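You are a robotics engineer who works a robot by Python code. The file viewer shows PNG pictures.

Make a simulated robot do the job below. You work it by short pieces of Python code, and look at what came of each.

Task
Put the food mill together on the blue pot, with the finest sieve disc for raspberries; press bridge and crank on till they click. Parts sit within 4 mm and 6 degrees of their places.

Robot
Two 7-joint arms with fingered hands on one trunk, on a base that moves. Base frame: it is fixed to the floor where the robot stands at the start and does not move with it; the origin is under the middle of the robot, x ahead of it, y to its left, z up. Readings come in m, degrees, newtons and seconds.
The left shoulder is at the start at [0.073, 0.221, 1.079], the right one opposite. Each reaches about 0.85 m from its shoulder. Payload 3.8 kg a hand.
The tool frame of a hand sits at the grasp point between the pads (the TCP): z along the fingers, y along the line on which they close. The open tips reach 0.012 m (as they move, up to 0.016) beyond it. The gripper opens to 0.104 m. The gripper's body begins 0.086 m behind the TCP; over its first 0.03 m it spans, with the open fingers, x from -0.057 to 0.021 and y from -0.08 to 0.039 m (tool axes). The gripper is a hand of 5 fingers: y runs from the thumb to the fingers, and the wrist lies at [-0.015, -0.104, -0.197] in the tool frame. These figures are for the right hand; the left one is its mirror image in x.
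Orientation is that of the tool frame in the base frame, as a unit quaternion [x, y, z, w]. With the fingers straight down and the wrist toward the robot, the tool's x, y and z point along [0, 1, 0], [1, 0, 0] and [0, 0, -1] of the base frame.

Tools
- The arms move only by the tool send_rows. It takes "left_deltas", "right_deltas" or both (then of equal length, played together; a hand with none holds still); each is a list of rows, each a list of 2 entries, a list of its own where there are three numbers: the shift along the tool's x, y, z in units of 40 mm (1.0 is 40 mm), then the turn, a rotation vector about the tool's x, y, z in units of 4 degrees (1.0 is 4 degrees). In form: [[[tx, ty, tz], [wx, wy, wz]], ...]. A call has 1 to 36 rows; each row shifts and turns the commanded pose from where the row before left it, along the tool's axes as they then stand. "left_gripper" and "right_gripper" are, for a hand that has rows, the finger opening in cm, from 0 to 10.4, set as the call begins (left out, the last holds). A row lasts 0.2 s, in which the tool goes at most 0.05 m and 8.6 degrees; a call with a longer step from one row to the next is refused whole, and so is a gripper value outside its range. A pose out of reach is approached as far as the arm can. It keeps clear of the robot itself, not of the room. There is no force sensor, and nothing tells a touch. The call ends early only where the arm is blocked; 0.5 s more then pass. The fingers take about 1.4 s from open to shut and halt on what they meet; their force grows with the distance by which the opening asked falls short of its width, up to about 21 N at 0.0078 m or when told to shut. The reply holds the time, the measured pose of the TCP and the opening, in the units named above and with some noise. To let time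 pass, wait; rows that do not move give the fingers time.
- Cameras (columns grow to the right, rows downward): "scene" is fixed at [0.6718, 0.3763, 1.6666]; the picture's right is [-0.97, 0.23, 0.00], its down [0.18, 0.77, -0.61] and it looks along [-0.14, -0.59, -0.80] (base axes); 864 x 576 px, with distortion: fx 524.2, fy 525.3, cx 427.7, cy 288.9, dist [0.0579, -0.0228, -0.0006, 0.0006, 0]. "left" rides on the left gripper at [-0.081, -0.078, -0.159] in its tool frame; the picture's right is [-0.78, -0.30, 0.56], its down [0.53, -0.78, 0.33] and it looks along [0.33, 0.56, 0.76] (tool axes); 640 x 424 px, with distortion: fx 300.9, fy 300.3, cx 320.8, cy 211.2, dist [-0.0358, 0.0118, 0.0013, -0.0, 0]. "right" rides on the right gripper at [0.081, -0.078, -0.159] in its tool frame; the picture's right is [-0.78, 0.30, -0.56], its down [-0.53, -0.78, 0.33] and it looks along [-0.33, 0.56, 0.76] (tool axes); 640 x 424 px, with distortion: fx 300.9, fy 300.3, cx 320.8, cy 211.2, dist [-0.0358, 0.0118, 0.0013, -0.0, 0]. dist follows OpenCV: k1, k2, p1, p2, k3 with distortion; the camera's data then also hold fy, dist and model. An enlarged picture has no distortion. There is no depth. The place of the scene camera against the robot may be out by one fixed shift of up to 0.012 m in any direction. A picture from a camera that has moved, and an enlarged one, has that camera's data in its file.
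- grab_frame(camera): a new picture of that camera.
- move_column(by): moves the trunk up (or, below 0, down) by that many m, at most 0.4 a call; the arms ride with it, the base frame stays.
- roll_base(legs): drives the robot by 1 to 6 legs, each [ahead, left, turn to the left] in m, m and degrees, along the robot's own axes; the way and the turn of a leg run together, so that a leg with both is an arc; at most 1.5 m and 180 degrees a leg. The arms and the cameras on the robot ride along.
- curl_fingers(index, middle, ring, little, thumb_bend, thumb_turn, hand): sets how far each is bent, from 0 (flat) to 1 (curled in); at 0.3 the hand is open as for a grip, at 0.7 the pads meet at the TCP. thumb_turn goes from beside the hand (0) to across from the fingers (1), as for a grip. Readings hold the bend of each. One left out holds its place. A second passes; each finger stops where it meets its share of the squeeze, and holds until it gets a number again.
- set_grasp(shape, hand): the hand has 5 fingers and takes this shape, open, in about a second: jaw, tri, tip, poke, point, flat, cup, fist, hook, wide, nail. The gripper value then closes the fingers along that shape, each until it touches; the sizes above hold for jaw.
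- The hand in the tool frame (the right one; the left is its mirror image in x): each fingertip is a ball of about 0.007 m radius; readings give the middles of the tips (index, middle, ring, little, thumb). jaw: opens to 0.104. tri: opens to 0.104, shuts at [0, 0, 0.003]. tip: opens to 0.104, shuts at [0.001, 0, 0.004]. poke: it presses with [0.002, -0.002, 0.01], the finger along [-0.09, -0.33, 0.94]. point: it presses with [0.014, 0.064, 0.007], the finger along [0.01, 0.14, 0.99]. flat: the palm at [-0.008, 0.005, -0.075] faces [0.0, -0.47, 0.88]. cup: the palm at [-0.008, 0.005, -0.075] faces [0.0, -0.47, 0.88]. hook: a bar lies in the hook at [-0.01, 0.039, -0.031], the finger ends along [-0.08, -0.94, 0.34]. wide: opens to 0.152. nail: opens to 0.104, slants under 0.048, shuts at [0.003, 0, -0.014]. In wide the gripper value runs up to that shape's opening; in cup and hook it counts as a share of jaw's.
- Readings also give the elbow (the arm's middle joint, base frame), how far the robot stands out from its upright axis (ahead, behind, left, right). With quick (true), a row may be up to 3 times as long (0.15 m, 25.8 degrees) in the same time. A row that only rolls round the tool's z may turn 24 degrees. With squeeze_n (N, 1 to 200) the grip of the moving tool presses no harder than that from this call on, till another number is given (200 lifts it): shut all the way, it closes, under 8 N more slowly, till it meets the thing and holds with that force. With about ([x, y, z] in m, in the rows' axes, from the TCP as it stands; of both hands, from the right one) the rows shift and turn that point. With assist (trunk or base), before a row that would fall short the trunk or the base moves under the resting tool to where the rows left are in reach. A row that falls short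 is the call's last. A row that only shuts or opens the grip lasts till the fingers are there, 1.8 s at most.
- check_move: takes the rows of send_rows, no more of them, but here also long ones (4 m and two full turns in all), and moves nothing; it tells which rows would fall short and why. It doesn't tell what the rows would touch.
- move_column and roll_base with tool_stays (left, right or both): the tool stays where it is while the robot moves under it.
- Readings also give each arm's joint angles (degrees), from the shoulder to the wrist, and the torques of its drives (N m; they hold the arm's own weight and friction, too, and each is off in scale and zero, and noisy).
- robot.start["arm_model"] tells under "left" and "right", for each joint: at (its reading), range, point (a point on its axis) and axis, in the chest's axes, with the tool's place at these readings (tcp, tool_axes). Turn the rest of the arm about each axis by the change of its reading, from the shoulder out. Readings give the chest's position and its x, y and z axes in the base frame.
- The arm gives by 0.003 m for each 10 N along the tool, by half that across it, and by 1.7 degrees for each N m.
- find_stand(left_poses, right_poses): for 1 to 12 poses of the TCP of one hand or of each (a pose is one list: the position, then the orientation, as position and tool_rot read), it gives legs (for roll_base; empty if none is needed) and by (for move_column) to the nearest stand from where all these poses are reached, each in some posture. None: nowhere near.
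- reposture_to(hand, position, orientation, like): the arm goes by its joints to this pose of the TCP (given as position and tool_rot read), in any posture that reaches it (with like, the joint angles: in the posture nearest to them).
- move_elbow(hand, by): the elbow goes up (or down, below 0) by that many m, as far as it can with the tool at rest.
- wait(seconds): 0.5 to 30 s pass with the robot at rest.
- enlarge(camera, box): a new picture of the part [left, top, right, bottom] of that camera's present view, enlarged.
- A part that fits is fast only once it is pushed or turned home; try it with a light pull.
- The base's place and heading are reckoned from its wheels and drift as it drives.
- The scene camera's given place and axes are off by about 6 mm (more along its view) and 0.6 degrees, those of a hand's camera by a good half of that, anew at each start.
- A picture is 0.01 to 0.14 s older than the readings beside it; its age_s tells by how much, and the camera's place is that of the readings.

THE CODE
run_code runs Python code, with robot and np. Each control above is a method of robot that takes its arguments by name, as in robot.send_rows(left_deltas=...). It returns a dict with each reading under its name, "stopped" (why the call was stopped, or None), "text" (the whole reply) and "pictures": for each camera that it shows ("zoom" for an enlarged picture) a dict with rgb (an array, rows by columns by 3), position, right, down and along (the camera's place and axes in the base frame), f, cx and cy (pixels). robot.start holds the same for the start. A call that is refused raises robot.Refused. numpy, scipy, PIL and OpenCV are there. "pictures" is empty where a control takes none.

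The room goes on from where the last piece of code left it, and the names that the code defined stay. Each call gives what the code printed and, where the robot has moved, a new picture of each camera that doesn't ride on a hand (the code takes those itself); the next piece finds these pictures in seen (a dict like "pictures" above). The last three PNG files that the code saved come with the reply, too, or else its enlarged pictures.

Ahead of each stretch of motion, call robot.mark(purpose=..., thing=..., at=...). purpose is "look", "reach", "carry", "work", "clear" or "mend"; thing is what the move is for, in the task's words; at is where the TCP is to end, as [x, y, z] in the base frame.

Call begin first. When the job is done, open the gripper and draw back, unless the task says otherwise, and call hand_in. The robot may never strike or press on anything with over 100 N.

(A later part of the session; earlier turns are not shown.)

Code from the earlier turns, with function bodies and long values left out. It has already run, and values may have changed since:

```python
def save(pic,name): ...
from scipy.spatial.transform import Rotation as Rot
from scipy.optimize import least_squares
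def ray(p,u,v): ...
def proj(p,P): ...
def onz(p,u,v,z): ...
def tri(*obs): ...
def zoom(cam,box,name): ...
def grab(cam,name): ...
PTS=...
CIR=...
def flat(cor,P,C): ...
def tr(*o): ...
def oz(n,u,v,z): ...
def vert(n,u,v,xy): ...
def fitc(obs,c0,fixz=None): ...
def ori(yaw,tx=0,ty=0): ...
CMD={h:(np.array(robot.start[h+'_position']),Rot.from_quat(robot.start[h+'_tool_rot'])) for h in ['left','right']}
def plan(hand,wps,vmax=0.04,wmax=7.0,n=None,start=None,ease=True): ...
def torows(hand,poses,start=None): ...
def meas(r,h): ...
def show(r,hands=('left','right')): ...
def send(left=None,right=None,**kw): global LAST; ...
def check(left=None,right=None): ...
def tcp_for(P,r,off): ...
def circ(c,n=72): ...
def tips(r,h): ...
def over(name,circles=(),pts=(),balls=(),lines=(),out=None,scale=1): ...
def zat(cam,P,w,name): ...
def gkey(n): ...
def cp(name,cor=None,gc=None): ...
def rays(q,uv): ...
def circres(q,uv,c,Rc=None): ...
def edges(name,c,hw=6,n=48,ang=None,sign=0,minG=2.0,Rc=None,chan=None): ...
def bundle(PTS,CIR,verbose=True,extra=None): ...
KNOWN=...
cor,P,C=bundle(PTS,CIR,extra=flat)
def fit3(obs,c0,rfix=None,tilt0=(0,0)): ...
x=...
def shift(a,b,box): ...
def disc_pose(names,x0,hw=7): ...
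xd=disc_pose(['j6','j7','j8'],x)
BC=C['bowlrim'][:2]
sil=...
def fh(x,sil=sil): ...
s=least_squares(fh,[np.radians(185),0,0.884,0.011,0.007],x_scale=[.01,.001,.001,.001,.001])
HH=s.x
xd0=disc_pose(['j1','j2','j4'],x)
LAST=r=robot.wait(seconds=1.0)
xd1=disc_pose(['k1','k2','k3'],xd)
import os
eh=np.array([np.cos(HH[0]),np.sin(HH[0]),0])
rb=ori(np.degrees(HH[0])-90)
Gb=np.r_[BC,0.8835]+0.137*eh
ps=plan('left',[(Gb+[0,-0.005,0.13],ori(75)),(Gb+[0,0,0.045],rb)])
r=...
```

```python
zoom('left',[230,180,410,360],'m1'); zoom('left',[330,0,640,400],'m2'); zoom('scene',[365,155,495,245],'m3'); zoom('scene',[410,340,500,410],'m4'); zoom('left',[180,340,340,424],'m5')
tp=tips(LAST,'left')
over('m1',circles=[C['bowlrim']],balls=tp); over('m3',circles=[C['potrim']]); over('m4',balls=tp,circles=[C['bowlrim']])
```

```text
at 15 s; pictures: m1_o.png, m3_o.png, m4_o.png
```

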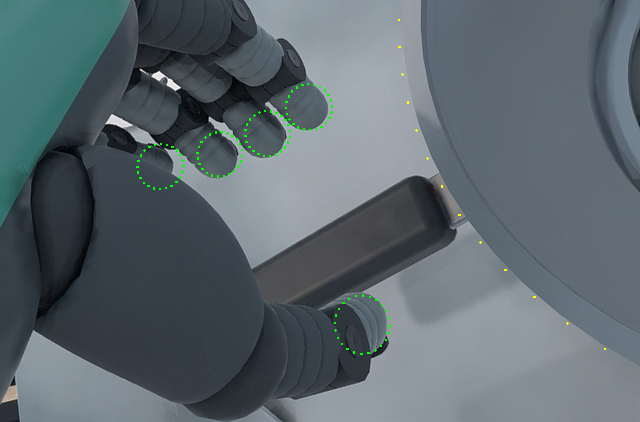

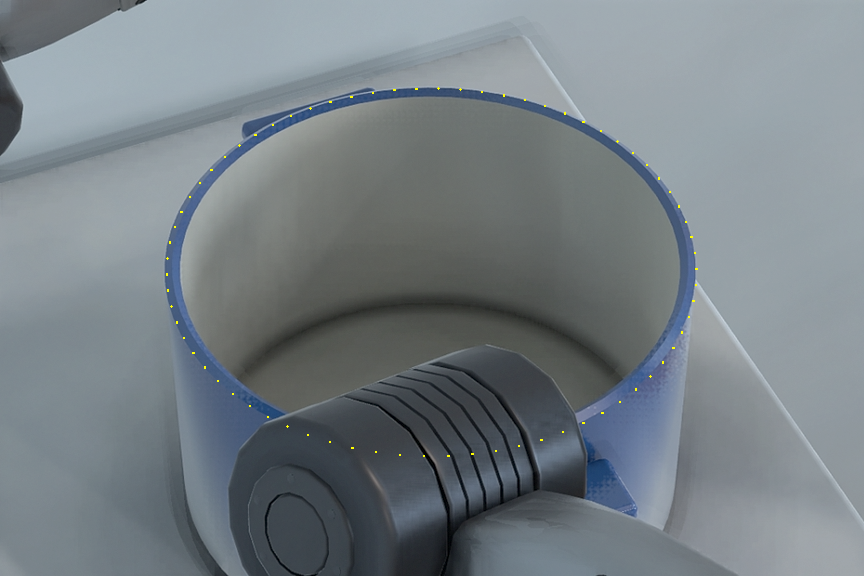

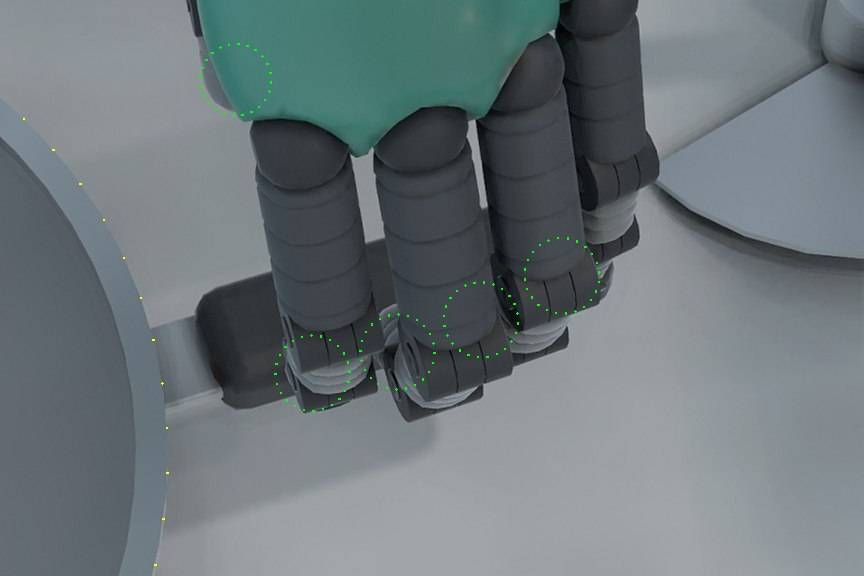

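```python
def good(n,c,hw=5,tol=2.0,**kw):
    e=edges(n,c,hw=hw,**kw)
    if len(e)<6: return e
    # drop outliers against a free circle in this one picture
    s=least_squares(lambda x:circres(cp(n),e,np.r_[x[0],x[1],c[2],x[2]]),[c[0],c[1],c[3]],x_scale=1e-3,loss='cauchy',f_scale=0.7)
    return [p for p,v in zip(e,s.fun) if abs(v)<tol]
KNOWN+=[('m1',305,107,tp[0]),('m1',264,135,tp[1]),('m1',216,156,tp[2]),('m1',362,322,tp[4])]
bi=np.r_[C['bowlrim'][:3],0.1003]
CIR['bowlin']=(bi,{n:good(n,bi,n=72,sign=1,minG=1.0) for n in ['b3','f2','m2','m1','c2']})
CIR['bowlin'][1].update({n:v for n,v in CIR['bowlin'][1].items()})
CIR['bowlin']=(bi,{n:v for n,v in CIR['bowlin'][1].items() if len(v)>5})
pi_=np.r_[C['potrim'][:3],0.0803]
CIR['potin']=(pi_,{n:good(n,pi_,n=72,sign=1,minG=2,chan=[-1,0,1]) for n in ['c1','m3']})
CIR['disc']=(C['disc'],{n:good(n,C['disc'],n=72,minG=1.0) for n in ['d1','a2','d2','h2']})
print({k:{n:len(v) for n,v in CIR[k][1].items()} for k in CIR})
def flat(cor,P,C):
    z=[P[k][2] for k in ['bFR','bFL','bNR','bNL']]
    return [(a-np.mean(z))/0.0005 for a in z]+list((C['bowlin'][:3]-C['bowlrim'][:3])/0.0003)+list((C['potin'][:3]-C['potrim'][:3])/0.0003)+list((P['pin'][:2]-C['disc'][:2])/0.0003)
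cor,P,C=bundle(PTS,CIR,extra=flat)
BC=C['bowlin'][:2]
sil2=sil+[('m1',255,267),('m1',408,177),('m1',330,303),('m1',447,244)]
s=least_squares(lambda x:fh(x,sil2),HH,x_scale=[.01,.001,.001,.001,.001]); print(np.degrees(s.x[0]),s.x[1:],np.round(s.fun,1)); HH=s.x
zoom('right',[110,120,450,400],'k1'); zoom('scene',[255,200,363,282],'k2')
xd2=disc_pose(['k1','k2'],xd1)
for n in ['k1','k2']: os.remove(n+'.png')
over('m2',circles=[C['bowlrim'],C['bowlin']]); over('m5')
```

```text
Traceback (most recent call last):
  File "code24", line 10, in <module>
    CIR['bowlin']=(bi,{n:good(n,bi,n=72,sign=1,minG=1.0) for n in ['b3','f2','m2','m1','c2']})
                         ~~~~^^^^^^^^^^^^^^^^^^^^^^^^^^^
TypeError: good() got multiple values for argument 'n'
at 15 s; pictures: none, as the robot has not moved
```

```python
def good(name,c,hw=5,tol=2.0,**kw):
    e=edges(name,c,hw=hw,**kw)
    if len(e)<6: return e
    q=cp(name)
    s=least_squares(lambda x:circres(q,e,np.r_[x[0],x[1],c[2],x[2]],kw.get('Rc')),[c[0],c[1],c[3]],x_scale=1e-3,loss='cauchy',f_scale=0.7)
    return [p for p,v in zip(e,s.fun) if abs(v)<tol]
bi=np.r_[C['bowlrim'][:3],0.1003]
d_={n:good(n,bi,n=72,sign=1,minG=1.0) for n in ['b3','f2','m2','m1','c2']}
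CIR['bowlin']=(bi,{n:v for n,v in d_.items() if len(v)>5})
pi_=np.r_[C['potrim'][:3],0.0803]
CIR['potin']=(pi_,{n:good(n,pi_,n=72,sign=1,minG=2,chan=[-1,0,1]) for n in ['c1','m3']})
CIR['disc']=(C['disc'],{n:good(n,C['disc'],n=72,minG=1.0) for n in ['d1','a2','d2','h2']})
print({k:{n:len(v) for n,v in CIR[k][1].items()} for k in CIR})
def flat(cor,P,C):
    z=[P[k][2] for k in ['bFR','bFL','bNR','bNL']]
    return [(a-np.mean(z))/0.0005 for a in z]+list((C['bowlin'][:3]-C['bowlrim'][:3])/0.0003)+list((C['potin'][:3]-C['potrim'][:3])/0.0003)+list((P['pin'][:2]-C['disc'][:2])/0.0003)
cor,P,C=bundle(PTS,CIR,extra=flat)
BC=C['bowlin'][:2]
sil2=sil+[('m1',255,267),('m1',408,177),('m1',330,303),('m1',447,244)]
s=least_squares(lambda x:fh(x,sil2),HH,x_scale=[.01,.001,.001,.001,.001]); print(np.degrees(s.x[0]),s.x[1:],np.round(s.fun,1)); HH=s.x
zoom('right',[110,120,450,400],'k1'); zoom('scene',[255,200,363,282],'k2')
xd2=disc_pose(['k1','k2'],xd1)
for n in ['k1','k2']: os.remove(n+'.png')
over('m2',circles=[C['bowlrim'],C['bowlin']]); over('m5')
```

```text
{'disc': {'d1': 60, 'a2': 71, 'd2': 69, 'h2': 59}, 'bowlrim': {'b3': 4, 'f2': 4, 'c2': 3}, 'potrim': {'c1': 4, 'f1': 4}, 'bowlin': {'b3': 72, 'f2': 72, 'm2': 41, 'm1': 13, 'c2': 17}, 'potin': {'c1': 72, 'm3': 55}}
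rms 0.2678955080265551 big []
scene [-0.24 -0.04  0.19] [ 4.7  8.6 -7.2]
left [ 0.09  0.1  -0.11] [ 3.9 -1.7 -1.1]
right [-0.02 -0.16  0.2 ] [-0.5  0.3  2.2]
bhub [ 0.6473 -0.1775  0.8449] [0.6 0.5 1. ]
bFR [ 0.759  -0.1895  0.8386] [0.6 0.5 0.9]
bFL [ 0.7593 -0.166   0.8382] [0.6 0.5 0.9]
bNR [ 0.5366 -0.1889  0.8384] [0.5 0.5 0.8]
bNL [ 0.5361 -0.1658  0.8384] [0.5 0.5 0.9]
pin [ 0.7543 -0.3481  0.8413] [0.4 0.5 0.8]
chub [ 0.4761 -0.1981  0.8389] [0.4 0.5 1. ]
rA [ 0.4677 -0.0494  0.8218] [0.5 0.6 1.1]
rB [ 0.3982 -0.1338  0.8382] [0.6 0.7 1.2]
disc [ 0.7543 -0.3483  0.8228  0.0704] [0.4 0.5 0.7 0.1]
bowlrim [0.6987 0.01   0.9128 0.1069] [0.5 0.5 0.8 0.3]
potrim [ 0.481  -0.3914  0.9196  0.0845] [0.5 0.6 0.8 0.3]
bowlin [0.6989 0.0102 0.9131 0.1006] [0.4 0.4 0.7 0.2]
potin [ 0.4811 -0.3914  0.9196  0.0799] [0.5 0.5 0.8 0.2]
184.64547532538606 [0.0002 0.8805 0.0107 0.0089] [ 0.2  0.5  0.2  0.2 -0.3 -0.4 -0.2  0.3  0.5 -0.4  0.  -0.1  0.   0.  -0.9  0.2]
circle [ 0.7469 -0.3496  0.8733  0.0703] tilt deg [2.4 2.8] sd [0.2 0.3 0.6 0.1] [0.5 0.5] rms 0.82
circle [ 0.7468 -0.3497  0.8737  0.0702] tilt deg [2.  2.6] sd [0.2 0.3 0.5 0.1] [0.5 0.5] rms 0.39
circle [ 0.7469 -0.3498  0.8741  0.0702] tilt deg [1.6 2.3] sd [0.2 0.3 0.5 0.1] [0.5 0.5] rms 0.39
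in tool [-0.0053 -0.0007  0.0157] [-0.0202  0.0457 -0.9988] {'k1': 61, 'k2': 36}
at 15 s; pictures: m2_o.png, m5_o.png
```

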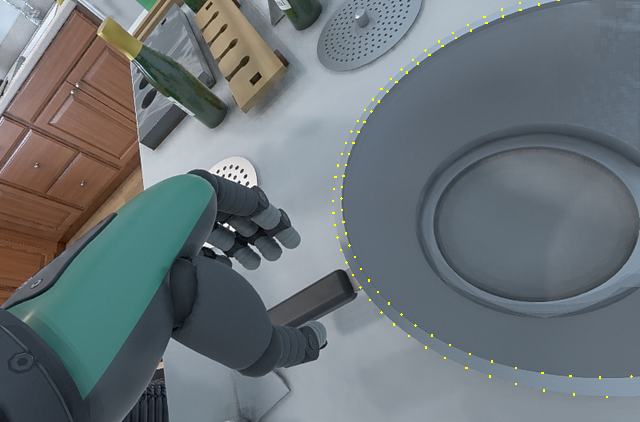

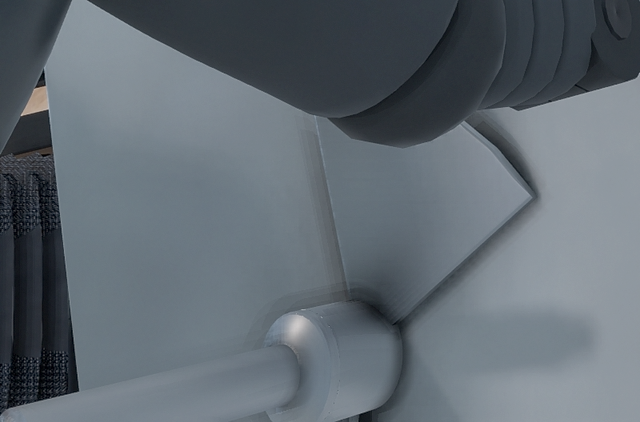

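```python
T=0.820
eh=np.array([np.cos(HH[0]),np.sin(HH[0]),0]); rb=ori(np.degrees(HH[0])-90)
Gb=np.r_[BC,0.8825]+0.137*eh; print(Gb)
robot.mark(purpose='reach',thing='food mill bowl',at=list(map(float,Gb)))
r=send(left=plan('left',[(Gb,rb)],vmax=0.02))
e=meas(r,'left')[0]-Gb
if not r['stopped'] and np.abs(e).max()<0.003:
    r=send(left=[CMD['left']],left_gripper=0,squeeze_n=200)
    print(r['left_fingertips'],r['left_bend'],r['left_joint torques'])
zoom('left',[230,180,410,320],'n1'); zoom('left',[330,0,640,400],'n2')
over('n1',balls=tips(LAST,'left'),circles=[C['bowlin']]); over('n2',circles=[C['bowlrim'],C['bowlin']])
```

```text
[ 0.5623 -0.0009  0.8825]
t 16.5 stopped None chest [0.0347, -0.0, 1.0898]
left [ 0.5622 -0.0014  0.8827] err mm [-0.1 -0.5  0.2] rot [-0.12  0.11  0.05] open 0.0498 elbow [0.3552, 0.1522, 1.1152] q [111.4, -7.8, -105.8, 52.0, -90.6, 114.7, -30.6]
t 19.1 stopped None chest [0.0347, -0.0002, 1.0898]
left [ 0.562  -0.0018  0.8827] err mm [-0.3 -0.9  0.2] rot [-0.    0.11 -0.06] open 0.0174 elbow [0.3552, 0.1532, 1.116] q [111.4, -7.8, -105.8, 52.1, -90.5, 114.7, -30.7]
[[-0.0076, 0.0151, 0.0037], [0.0106, 0.0151, 0.0028], [0.0279, 0.0141, -0.0013], [0.043, 0.0116, -0.0124], [-0.0012, -0.0184, 0.0027]] [0.64, 0.64, 0.65, 0.67, 0.61, 1.0] [19.18, 2.37, 3.44, -0.61, -0.42, 0.64, 0.21]
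at 19 s; pictures: scene, n2.png, n1_o.png, n2_o.png
```

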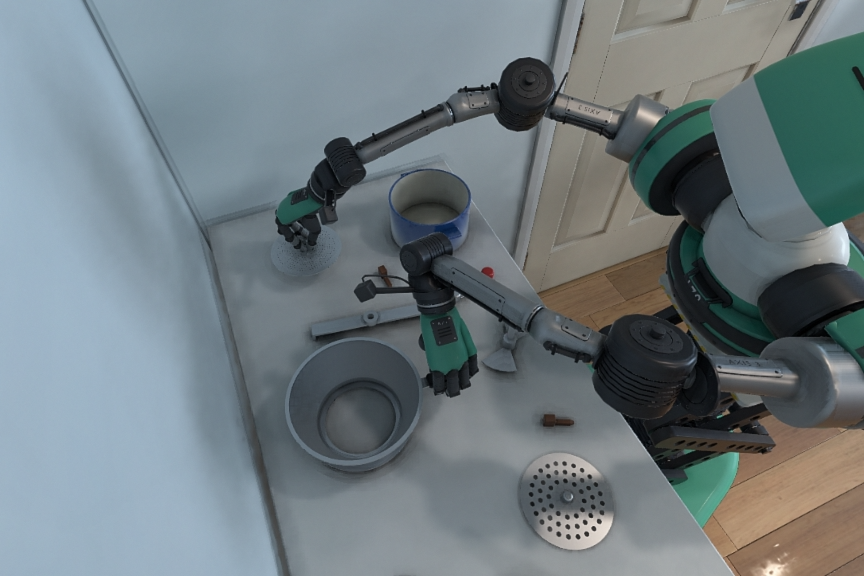

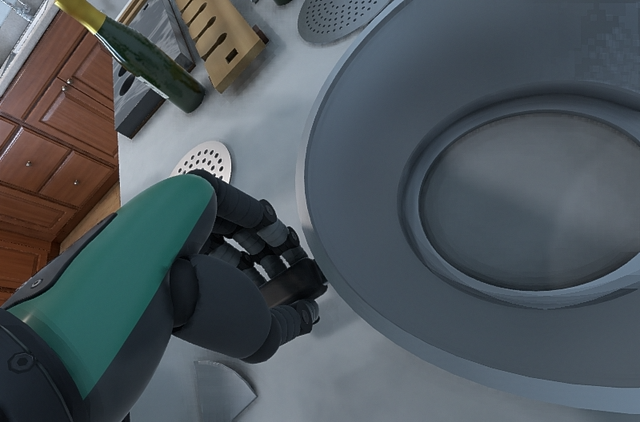

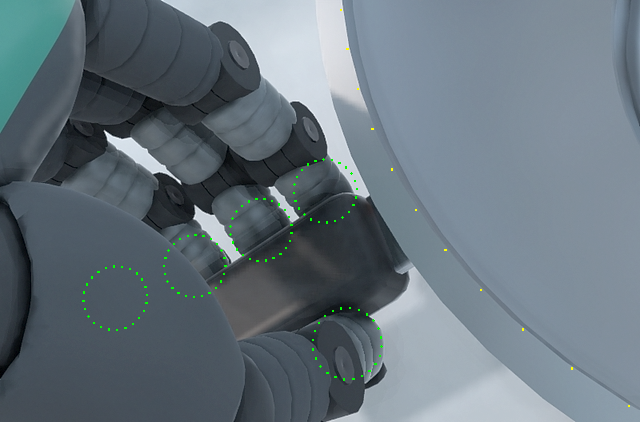

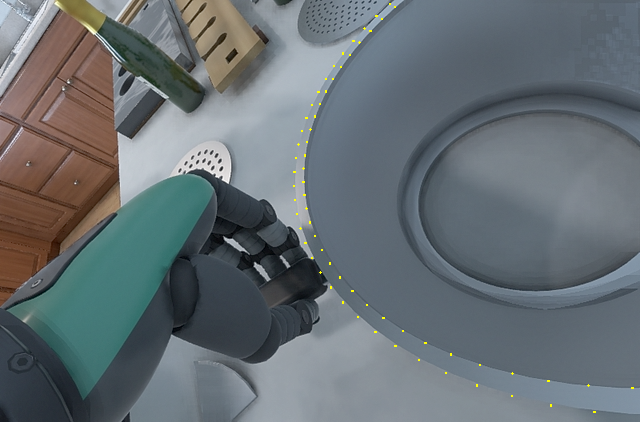

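```python
POT=C['potin'][:3].copy()
robot.mark(purpose='carry',thing='food mill bowl',at=[0.549,-0.273,0.968])
r=send(left=plan('left',[(Gb+[0,-0.002,0.03],rb)],vmax=0.012))
print(r['left_fingertips'],r['left_bend'],r['left_joint torques'])
zoom('left',[330,0,640,400],'o1'); zoom('scene',[265,315,475,475],'o2')
c=C['bowlin']+[0,-0.002,0.03,0]
over('o1',circles=[c]); over('o2',circles=[c])
```

```text
t 21.4 stopped None chest [0.0356, -0.0005, 1.0861]
left [ 0.5635 -0.0045  0.912 ] err mm [ 1.2 -1.6 -0.5] rot [0.22 0.12 0.05] open 0.0167 elbow [0.3515, 0.1451, 1.1371] q [117.0, -9.1, -109.0, 51.0, -84.7, 115.2, -32.3]
[[-0.0048, 0.0149, 0.004], [0.0106, 0.0151, 0.0028], [0.0274, 0.0129, 0.0002], [0.0422, 0.0121, -0.0124], [-0.0012, -0.0184, 0.0027]] [0.64, 0.65, 0.66, 0.68, 0.61, 1.0] [20.94, 2.8, 3.95, -0.97, -0.28, 0.94, 0.17]
at 21 s; pictures: scene, o2.png, o1_o.png, o2_o.png
```

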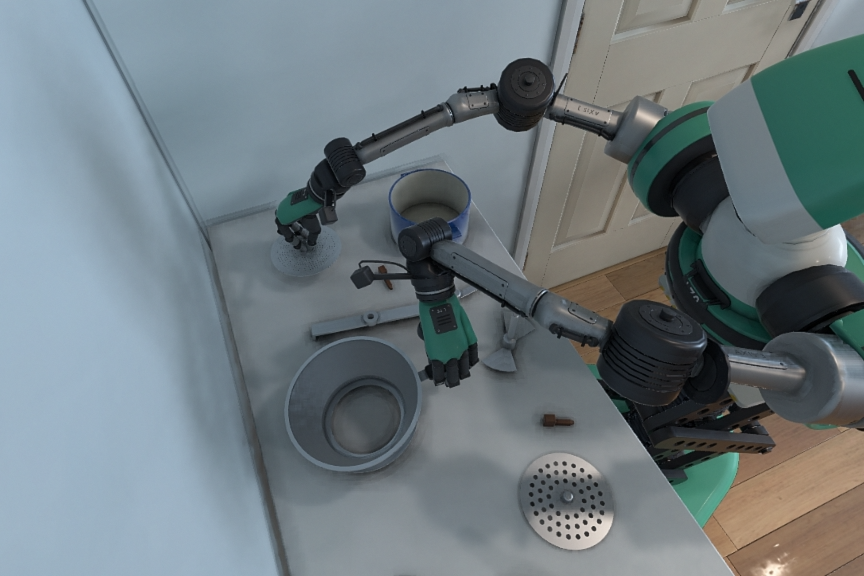

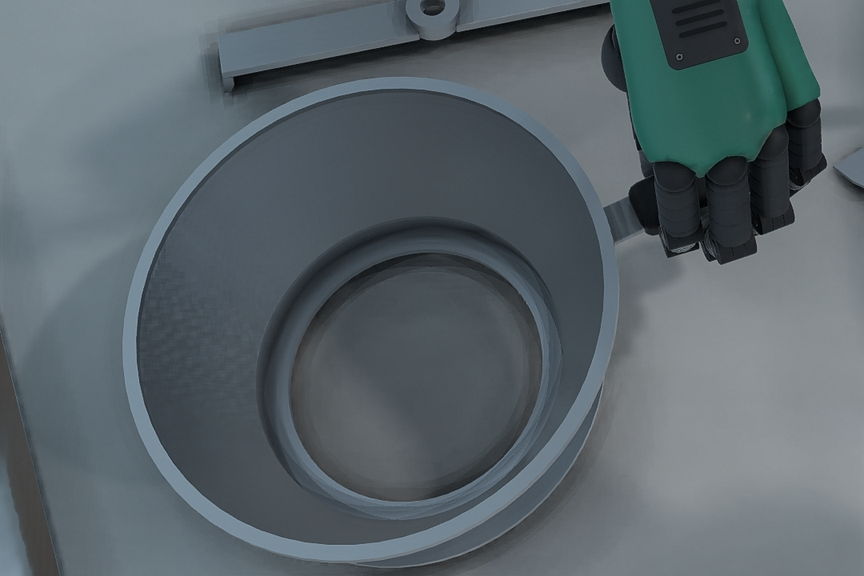

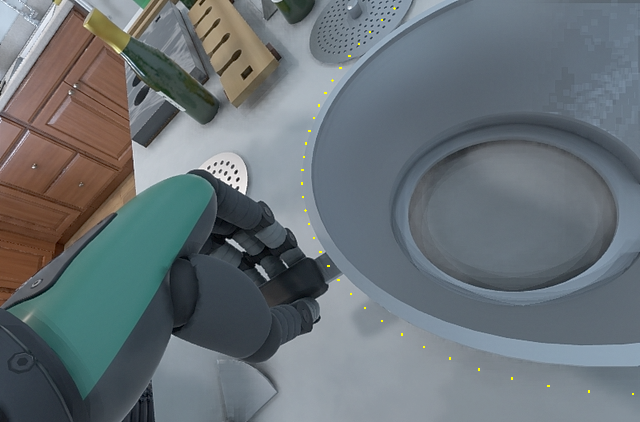

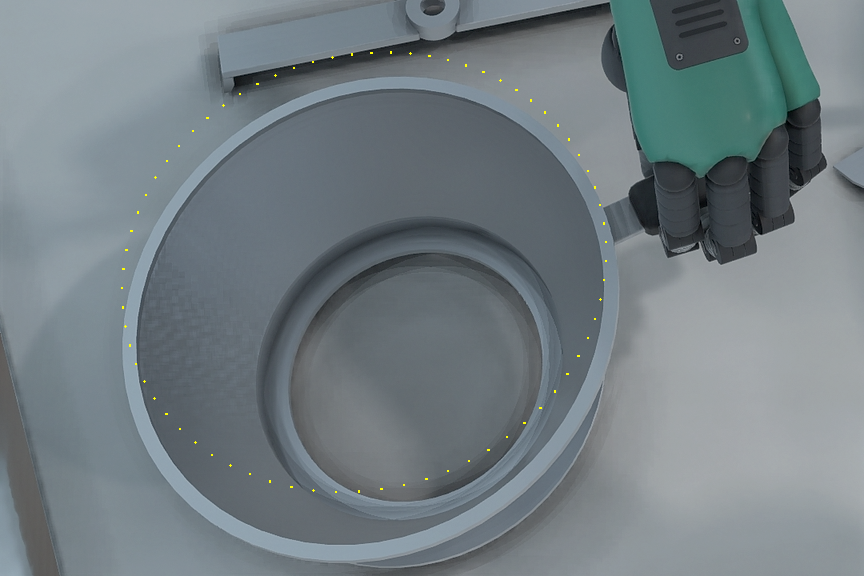

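```python
def ring_pose(obs0,x0,rfix,sign=1,minG=1.0,names=None):
    x=fit3(obs0,x0[:4],rfix,x0[4:]) if obs0 else np.array(x0)
    names=names or list(obs0)
    for it in range(2):
        Rc=Rot.from_rotvec([x[4],x[5],0]).as_matrix()
        obs={n:edges(n,x[:4],hw=4,n=90,Rc=Rc,minG=minG,sign=sign) for n in names}
        x=fit3(obs,x[:4],rfix,x[4:])
    return x
xb=ring_pose({'o2':[(137,345),(395,88),(603,275),(345,545)],'o1':[(312,175),(600,344),(450,314),(400,38),(350,255)]},np.r_[C['bowlin'],0,0.1],0.1006)
nb=Rot.from_rotvec([xb[4],xb[5],0]).apply([0,0,1]); base=xb[:3]-0.093*nb
print('base centre',base,'lowest',base[2]-0.076*np.hypot(*nb[:2]))
```

```text
circle [0.7043 0.0189 0.921  0.1006] tilt deg [-4.2 11.5] sd [0.5 0.4 0.8 0.1] [0.5 1. ] rms 2.18
circle [0.7024 0.0194 0.9232 0.1005] tilt deg [-3.2  8.3] sd [0.4 0.2 0.5 0.1] [0.3 0.7] rms 0.21
circle [0.7022 0.0194 0.9235 0.1005] tilt deg [-3.1  7.8] sd [0.2 0.2 0.4 0.1] [0.3 0.5] rms 0.19
base centre [0.6896 0.0144 0.8315] lowest 0.8203763523961844
at 21 s; pictures: none, as the robot has not moved
```

```python
robot.mark(purpose='mend',thing='food mill bowl',at=list(map(float,Gb)))
r=send(left=plan('left',[(Gb,rb)],vmax=0.012))
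print(r['left_fingertips'],r['left_joint torques'])
r=send(left=[CMD['left']],left_gripper=5.0)
print(r['left_joint torques'],r['right_fingertips'])
zoom('left',[330,0,640,400],'o1'); zoom('scene',[265,315,475,475],'o2')
over('o1',circles=[C['bowlin']]); over('o2',circles=[C['bowlin']])
```

```text
t 22.9 stopped None chest [0.0331, -0.0006, 1.0905]
left [ 0.5621 -0.0002  0.8826] err mm [-0.2  0.7  0.1] rot [ 0.35 -0.22 -0.06] open 0.0167 elbow [0.3583, 0.1539, 1.1153] q [110.8, -7.7, -104.9, 52.2, -92.0, 115.3, -30.5]
[[-0.0048, 0.0149, 0.004], [0.0106, 0.0151, 0.0028], [0.0261, 0.0144, 0.0], [0.0423, 0.0103, -0.0134], [-0.0012, -0.0184, 0.0027]] [20.35, 1.74, 3.35, -0.1, -0.28, 0.7, 0.05]
t 24.5 stopped None chest [0.033, -0.0006, 1.0905]
left [ 0.5621 -0.0004  0.8824] err mm [-0.2  0.5 -0.1] rot [ 0.12 -0.11 -0.06] open 0.0493 elbow [0.3583, 0.1539, 1.1153] q [110.7, -7.7, -104.9, 52.1, -91.9, 115.2, -30.6]
[18.69, 0.94, 3.39, 0.26, -0.23, 0.62, 0.01] [[0.0057, 0.0023, 0.0029], [-0.0132, 0.0108, 0.0036], [-0.027, 0.0018, 0.0007], [-0.0418, 0.0034, -0.0124], [0.0001, -0.0083, 0.0023]]
at 25 s; pictures: scene, o2.png, o1_o.png, o2_o.png
```

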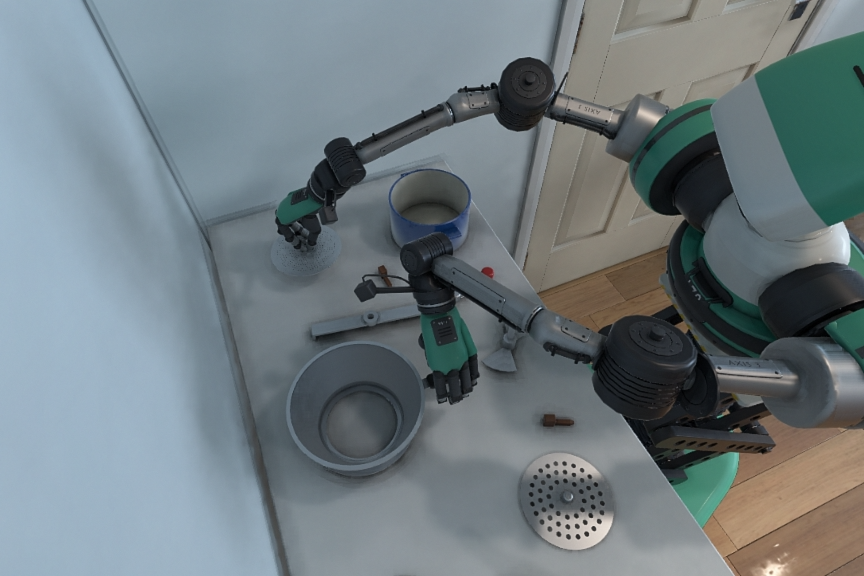

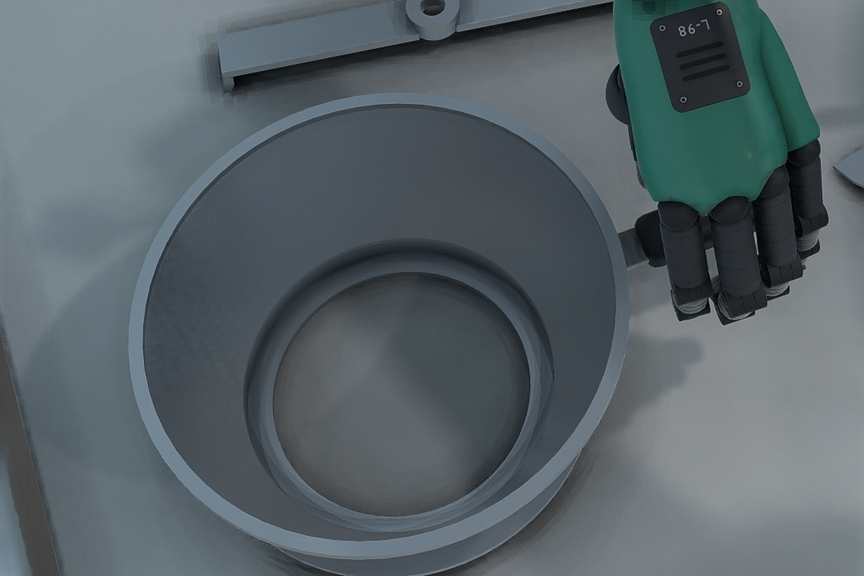

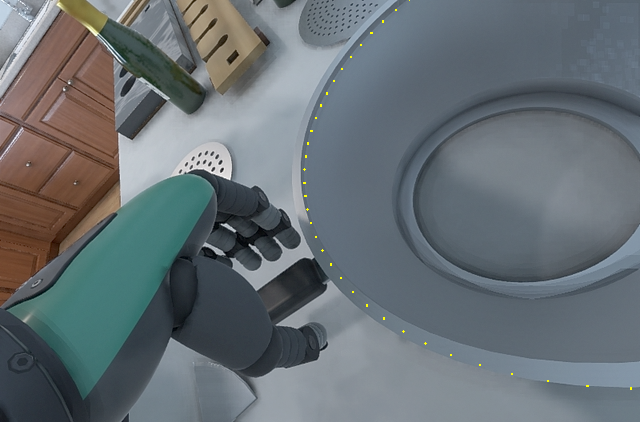

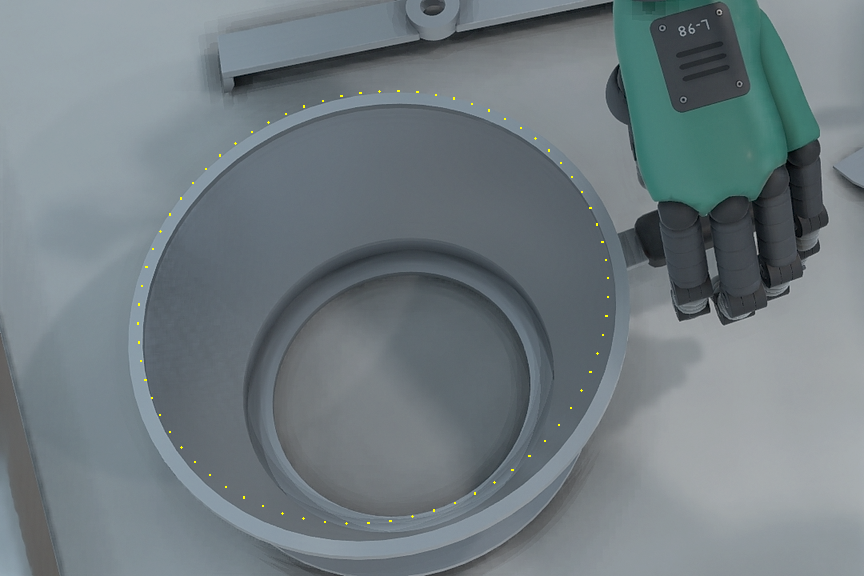

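```python
xb=ring_pose({'o2':[(144,340),(395,104),(615,310),(365,541)],'o1':[(301,190),(620,388),(400,329),(400,5),(330,268)]},np.r_[C['bowlin'],0,0.0],0.1006)
e0=np.array([np.cos(HH[0]),np.sin(HH[0]),0]); s0=np.array([-e0[1],e0[0],0])
for n,u,v in [('g2',648,197),('f3',352,376)]:
    o,d=ray(cp(n),u,v); m=np.cross(d,s0); m/=np.linalg.norm(m); m*=np.sign(m@e0)
    # tangent plane: m.(X-o)=0
    zc=HH[2]+np.sign(m[2])*(HH[4]-0.004)
    rr=(m@(o-np.r_[BC,zc])-0.004)/(m@e0)+0.004; print(n,'r end',rr,m)
zoom('right',[110,120,450,400],'k1'); zoom('scene',[255,200,363,282],'k2')
xd3=disc_pose(['k1','k2'],xd2)
os.remove('k2.png')
zoom('left',[230,200,410,330],'p1')
```

```text
circle [0.6966 0.012  0.9083 0.1007] tilt deg [2.3 1.9] sd [0.7 1.  1.5 0.2] [1.1 1.4] rms 3.41
circle [0.6967 0.0131 0.9115 0.1006] tilt deg [ 2.9 -0.2] sd [0.4 0.5 0.6 0.1] [0.3 0.7] rms 0.87
circle [0.6972 0.0136 0.9117 0.1006] tilt deg [2.5 0.1] sd [0.5 0.5 0.5 0.1] [0.4 0.7] rms 0.46
g2 r end 0.20347143277614976 [-0.964  -0.0783  0.254 ]
f3 r end 0.20429563544463902 [-0.9953 -0.0809 -0.0537]
circle [ 0.7469 -0.3504  0.8735  0.0702] tilt deg [1.  1.9] sd [0.2 0.3 0.5 0.1] [0.4 0.4] rms 0.53
circle [ 0.7469 -0.3504  0.8738  0.0702] tilt deg [0.8 1.7] sd [0.2 0.3 0.4 0.1] [0.4 0.4] rms 0.26
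circle [ 0.7469 -0.3505  0.8738  0.0702] tilt deg [0.6 1.6] sd [0.2 0.3 0.4 0.1] [0.4 0.4] rms 0.25
in tool [-0.0059 -0.0006  0.0157] [-0.007   0.0284 -0.9996] {'k1': 70, 'k2': 52}
at 25 s; pictures: k1.png, p1.png
```

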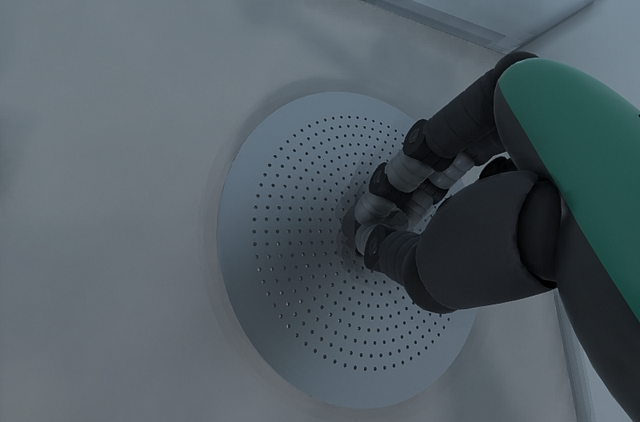

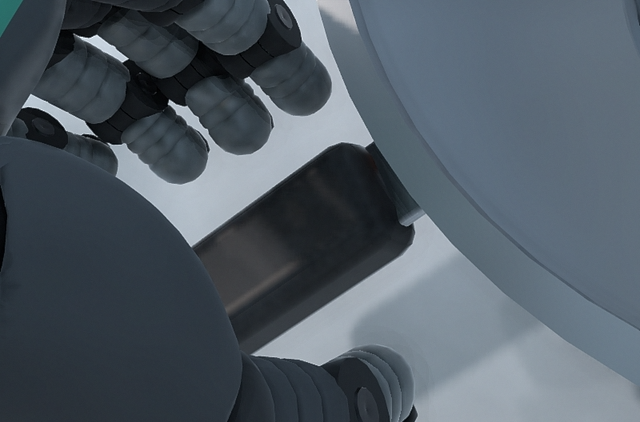

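```python
def level_circle(names,c,rfix=True,zfix=True,hw=5,sign=1,minG=1.0,it=2,**kw):
    c=np.array(c,float)
    for k in range(it):
        obs={n:edges(n,c,hw=hw if k==0 else 3,n=90,sign=sign,minG=minG,**kw) for n in names}; obs={n:v for n,v in obs.items() if len(v)>3}
        Q={n:cp(n) for n in obs}
        def f(x): return np.concatenate([circres(Q[n],obs[n],x) for n in obs]+[[(x[3]-c[3])*1e5*rfix,(x[2]-c[2])*1e5*zfix]])
        s=least_squares(f,c,x_scale=1e-3,loss='cauchy',f_scale=1.0); c=s.x
    print('level circle',c,'med res',np.median(np.abs(s.fun)).round(2),{n:len(v) for n,v in obs.items()})
    return c
c0,_=fitc({'o2':[(144,340),(395,104),(615,310),(365,541)]},C['bowlin'],fixz=0.9131)
cb=level_circle(['o1','o2'],np.r_[c0[:3],0.1006])
def fh2(x): return fh(np.r_[x[0],0,HH[2:]],[('p1',200,238),('p1',325,150),('p1',255,354),('p1',403,254)])
BC=cb[:2]; s=least_squares(fh2,[HH[0]]); print(np.degrees(s.x),s.fun); hy=s.x[0]
def span_grasp(BC,hy):
    e=np.array([np.cos(hy),np.sin(hy),0])
    th=np.r_[BC,0.8810]+0.210*e
    r=ori(np.degrees(hy)-180-5.0,tx=-9.8)
    return th-r.apply([0,-0.0605,0.002]),r
Gs,rs=span_grasp(BC,hy); print(Gs)
ps=plan('left',[(Gb+[0,0,0.04],ori(88)),(Gs+[0.003,0,0.062],ori(45,tx=-5)),(Gs+[0,0,0.05],rs)])
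r=check(left=ps+plan('left',[(Gs,rs)],start=ps[-1]))
if 'every row is in reach' in r:
    robot.mark(purpose='mend',thing='food mill bowl',at=list(map(float,Gs)))
    r=send(left=ps[:4]+ps[4:],left_gripper=6.0)
    LAST=r=robot.set_grasp(shape='wide',hand='left'); show(r,['left']); print(r['left_fingertips'],r['left_bend'])
    grab('left','L3')
```

```text
level circle [0.6976 0.0174 0.9131 0.1006] med res 0.24 {'o1': 36, 'o2': 90}
[188.9318] [0.8258 0.1736 0.5056 0.4703]
[ 0.5493 -0.0112  0.8933]
every row is in reach
left fingertips at the last pose, as now bent (base frame): [[0.581, -0.016, 0.894], [0.58, 0.001, 0.894], [0.579, 0.017, 0.897], [0.577, 0.032, 0.911], [0.517, -0.014, 0.884]]
t 28.2 stopped None chest [0.0345, 0.0011, 1.0868]
left [ 0.5477 -0.012   0.9423] err mm [-1.6 -0.8 -1. ] rot [0.14 0.06 0.15] open 0.0594 elbow [0.3248, 0.3012, 1.1993] q [130.7, 21.3, -110.6, 109.1, -116.6, 74.3, -81.8]
t 29.1 stopped None chest [0.0345, 0.0011, 1.0868]
left [ 0.5478 -0.0122  0.9426] err mm [-1.5 -1.  -0.7] rot [0.14 0.06 0.15] open 0.1501 elbow [0.3248, 0.3012, 1.1993] q [130.7, 21.2, -110.6, 109.1, -116.5, 74.3, -81.7]
[[-0.0061, 0.0809, -0.0132], [0.0114, 0.0798, -0.0106], [0.0279, 0.0812, -0.0158], [0.0446, 0.0737, -0.033], [-0.0008, -0.0819, -0.0126]] [0.15, 0.18, 0.15, 0.05, 0.0, 1.0]
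at 29 s; pictures: scene, L3.png
```

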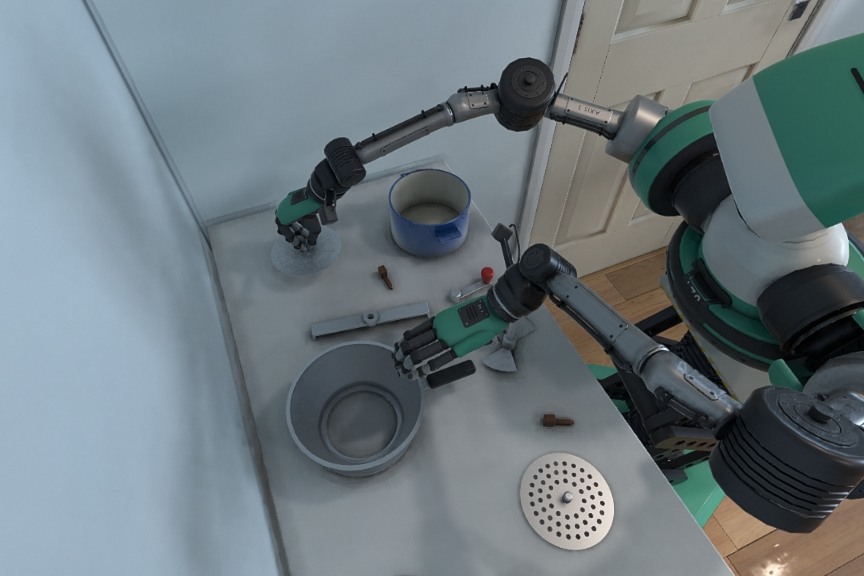

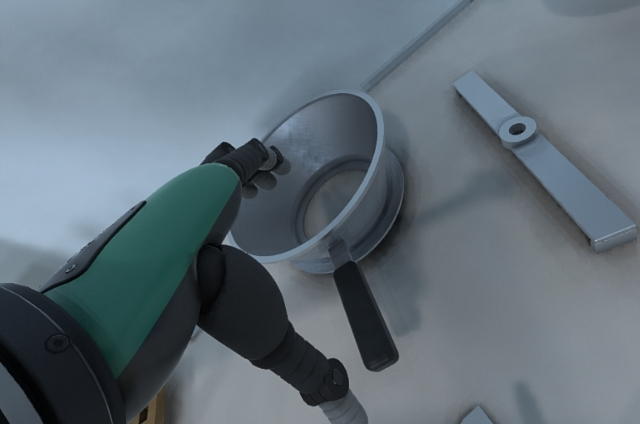

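```python
zoom('left',[270,220,470,424],'q1'); zoom('scene',[400,340,490,410],'q2'); zoom('left',[430,50,640,270],'q3')
def hbox(BC,hy,zc=0.8805,b=0.008):
    e=np.array([np.cos(hy),np.sin(hy),0]); s=np.array([-e[1],e[0],0]); c=np.r_[BC,zc]; out=[]
    for rr in (0.122,0.204):
        out.append([c+rr*e+i*0.011*s+[0,0,j*b] for i,j in [(1,1),(1,-1),(-1,-1),(-1,1),(1,1)]])
    for i,j in [(1,1),(1,-1),(-1,-1),(-1,1)]: out.append([c+rr*e+i*0.011*s+[0,0,j*b] for rr in (0.122,0.204)])
    return out
over('q1',lines=hbox(BC,hy),circles=[cb],balls=tips(LAST,'left')); over('q2',lines=hbox(BC,hy),circles=[cb]); over('q3',pts=[P[k] for k in ['bhub','bFR','bFL','bNR','bNL']])
```

```text
at 29 s; pictures: q1_o.png, q2_o.png, q3_o.png
```

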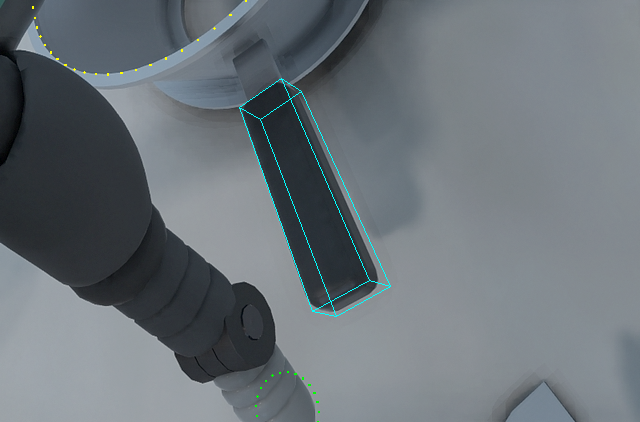

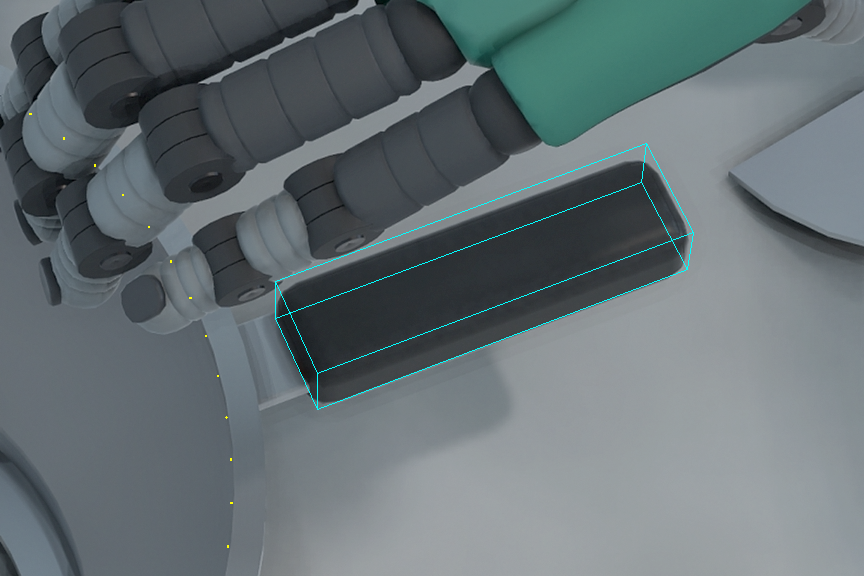

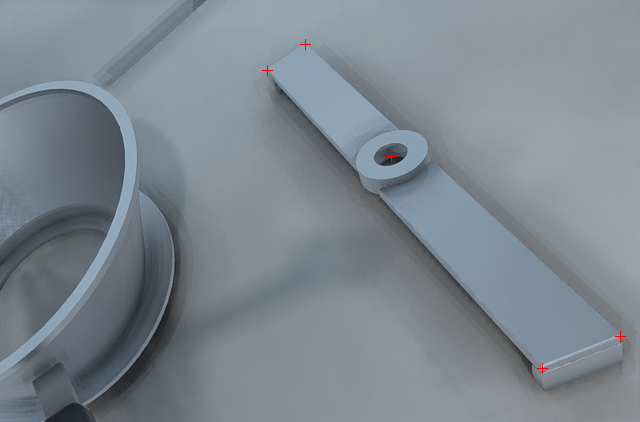

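```python
robot.mark(purpose='reach',thing='food mill bowl',at=list(map(float,Gs)))
Gs2=Gs+[0.001,0.0012,0.0]
r=send(left=plan('left',[(Gs2,rs)],vmax=0.016),left_gripper=12.2)
print(r['left_fingertips'],r['left_bend']); tp=tips(r,'left'); print(tp,np.linalg.norm(tp[:,:2]-BC,axis=1))
zoom('left',[200,100,460,424],'q4'); zoom('scene',[385,335,505,415],'q5')
over('q4',lines=hbox(BC,hy),circles=[cb],balls=tp); over('q5',lines=hbox(BC,hy),circles=[cb],balls=tp)
```

```text
t 31.0 stopped None chest [0.0345, 0.0011, 1.0868]
left [ 0.5485 -0.0106  0.8927] err mm [-1.8 -0.6 -0.6] rot [0.13 0.07 0.23] open 0.1227 elbow [0.3376, 0.2957, 1.1838] q [126.1, 20.1, -114.3, 109.5, -123.0, 72.5, -76.9]
[[-0.0065, 0.0673, -0.0029], [0.0106, 0.0684, -0.001], [0.0273, 0.0683, -0.0048], [0.0426, 0.0611, -0.0228], [0.0002, -0.0694, -0.0037]] [0.26, 0.25, 0.24, 0.22, 0.0, 0.98]
[[ 0.6146 -0.0123  0.9069]
 [ 0.6148  0.0048  0.9053]
 [ 0.6129  0.0214  0.9091]
 [ 0.6016  0.0359  0.9256]
 [ 0.4796 -0.0154  0.8846]] [0.0881 0.0837 0.0848 0.0977 0.2204]
at 31 s; pictures: scene, q5.png, q4_o.png, q5_o.png
```

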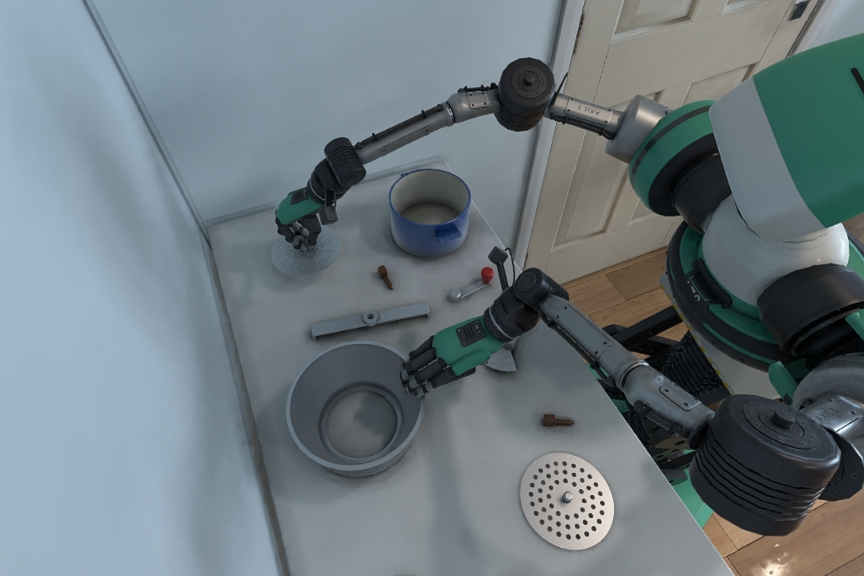

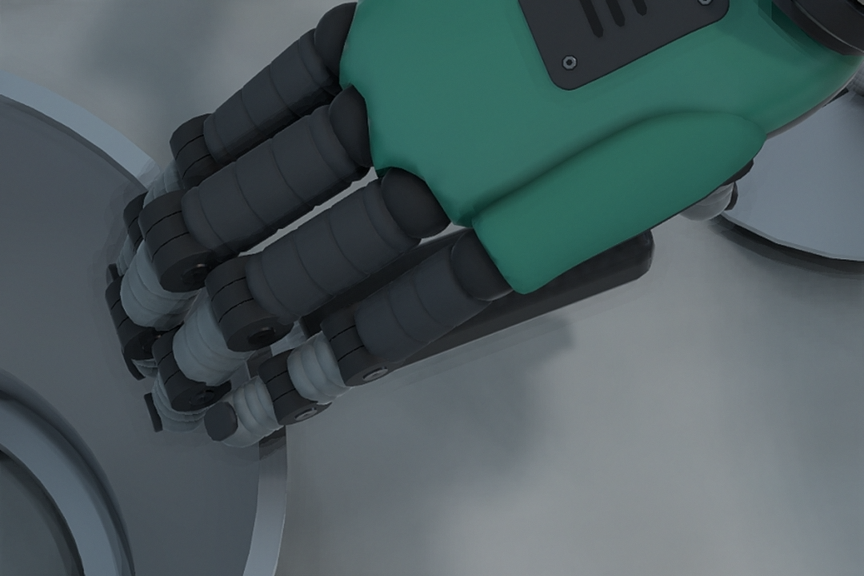

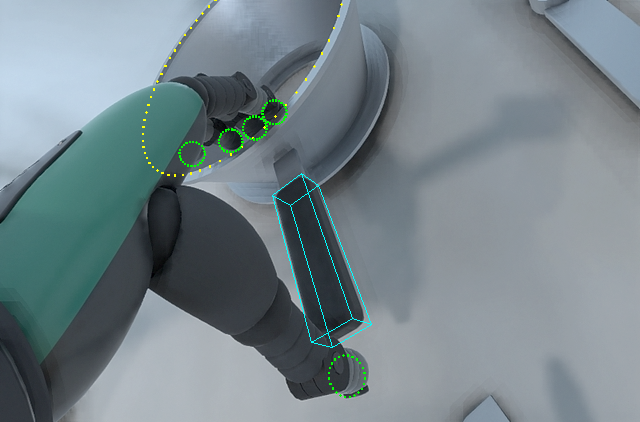

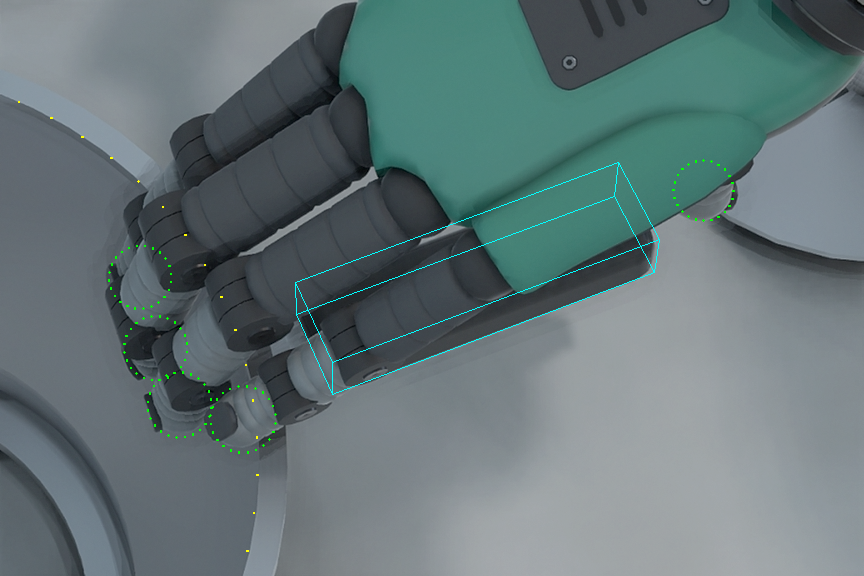

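```python
r=send(left=[CMD['left']],left_gripper=0,squeeze_n=200)
print(r['left_fingertips'],r['left_bend'],r['left_joint torques']); tp=tips(r,'left'); print(tp,np.linalg.norm(tp[:,:2]-BC,axis=1))
ok=0.098<r['left_opening']<0.115
if ok:
    robot.mark(purpose='carry',thing='food mill bowl',at=[0.376,-0.286,0.98])
    r=send(left=plan('left',[(Gs2+[0,0,0.025],rs)],vmax=0.008))
    print(r['left_fingertips'],r['left_bend'],r['left_joint torques']); tp=tips(r,'left')
zoom('left',[200,70,460,400],'r1'); zoom('scene',[265,315,505,485],'r2')
c=cb+[0,0,0.025*ok,0]
over('r1',lines=hbox(BC,hy,0.8805+0.025*ok),circles=[c],balls=tp); over('r2',circles=[c])
```

```text
t 32.6 stopped None chest [0.0341, 0.0011, 1.0869]
left [ 0.5484 -0.0107  0.8948] err mm [-1.9 -0.7  1.5] rot [-0.18 -0.27  0.12] open 0.1038 elbow [0.3376, 0.2957, 1.1838] q [126.3, 20.1, -114.2, 109.5, -123.1, 72.5, -76.9]
[[-0.0062, 0.0614, 0.0011], [0.0107, 0.0575, 0.0043], [0.0266, 0.0589, -0.0001], [0.0423, 0.0525, -0.0168], [0.0002, -0.0621, 0.0015]] [0.28, 0.31, 0.31, 0.36, 0.3, 0.97] [14.72, 1.66, 3.76, 0.66, -0.18, 0.26, -0.15]
[[ 0.6093 -0.0126  0.9045]
 [ 0.6049  0.004   0.9006]
 [ 0.6044  0.02    0.9051]
 [ 0.594   0.035   0.9204]
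 [ 0.4877 -0.0148  0.8825]] [0.0932 0.0937 0.0933 0.105  0.2124]
t 34.3 stopped None chest [0.0347, 0.0011, 1.0868]
left [ 0.5507 -0.0117  0.9179] err mm [ 0.4 -1.7 -0.4] rot [-0.02 -0.11  0.13] open 0.1016 elbow [0.3294, 0.3027, 1.1926] q [128.2, 20.9, -112.2, 109.4, -120.1, 73.4, -79.4]
[[-0.0062, 0.0593, 0.0033], [0.0093, 0.0562, 0.004], [0.027, 0.0569, 0.0], [0.0423, 0.0525, -0.0168], [0.0007, -0.0607, 0.0009]] [0.29, 0.32, 0.32, 0.37, 0.3, 0.97] [17.05, 1.13, 5.15, -0.17, -0.64, 0.33, 0.02]
at 34 s; pictures: scene, r2.png, r1_o.png, r2_o.png
```

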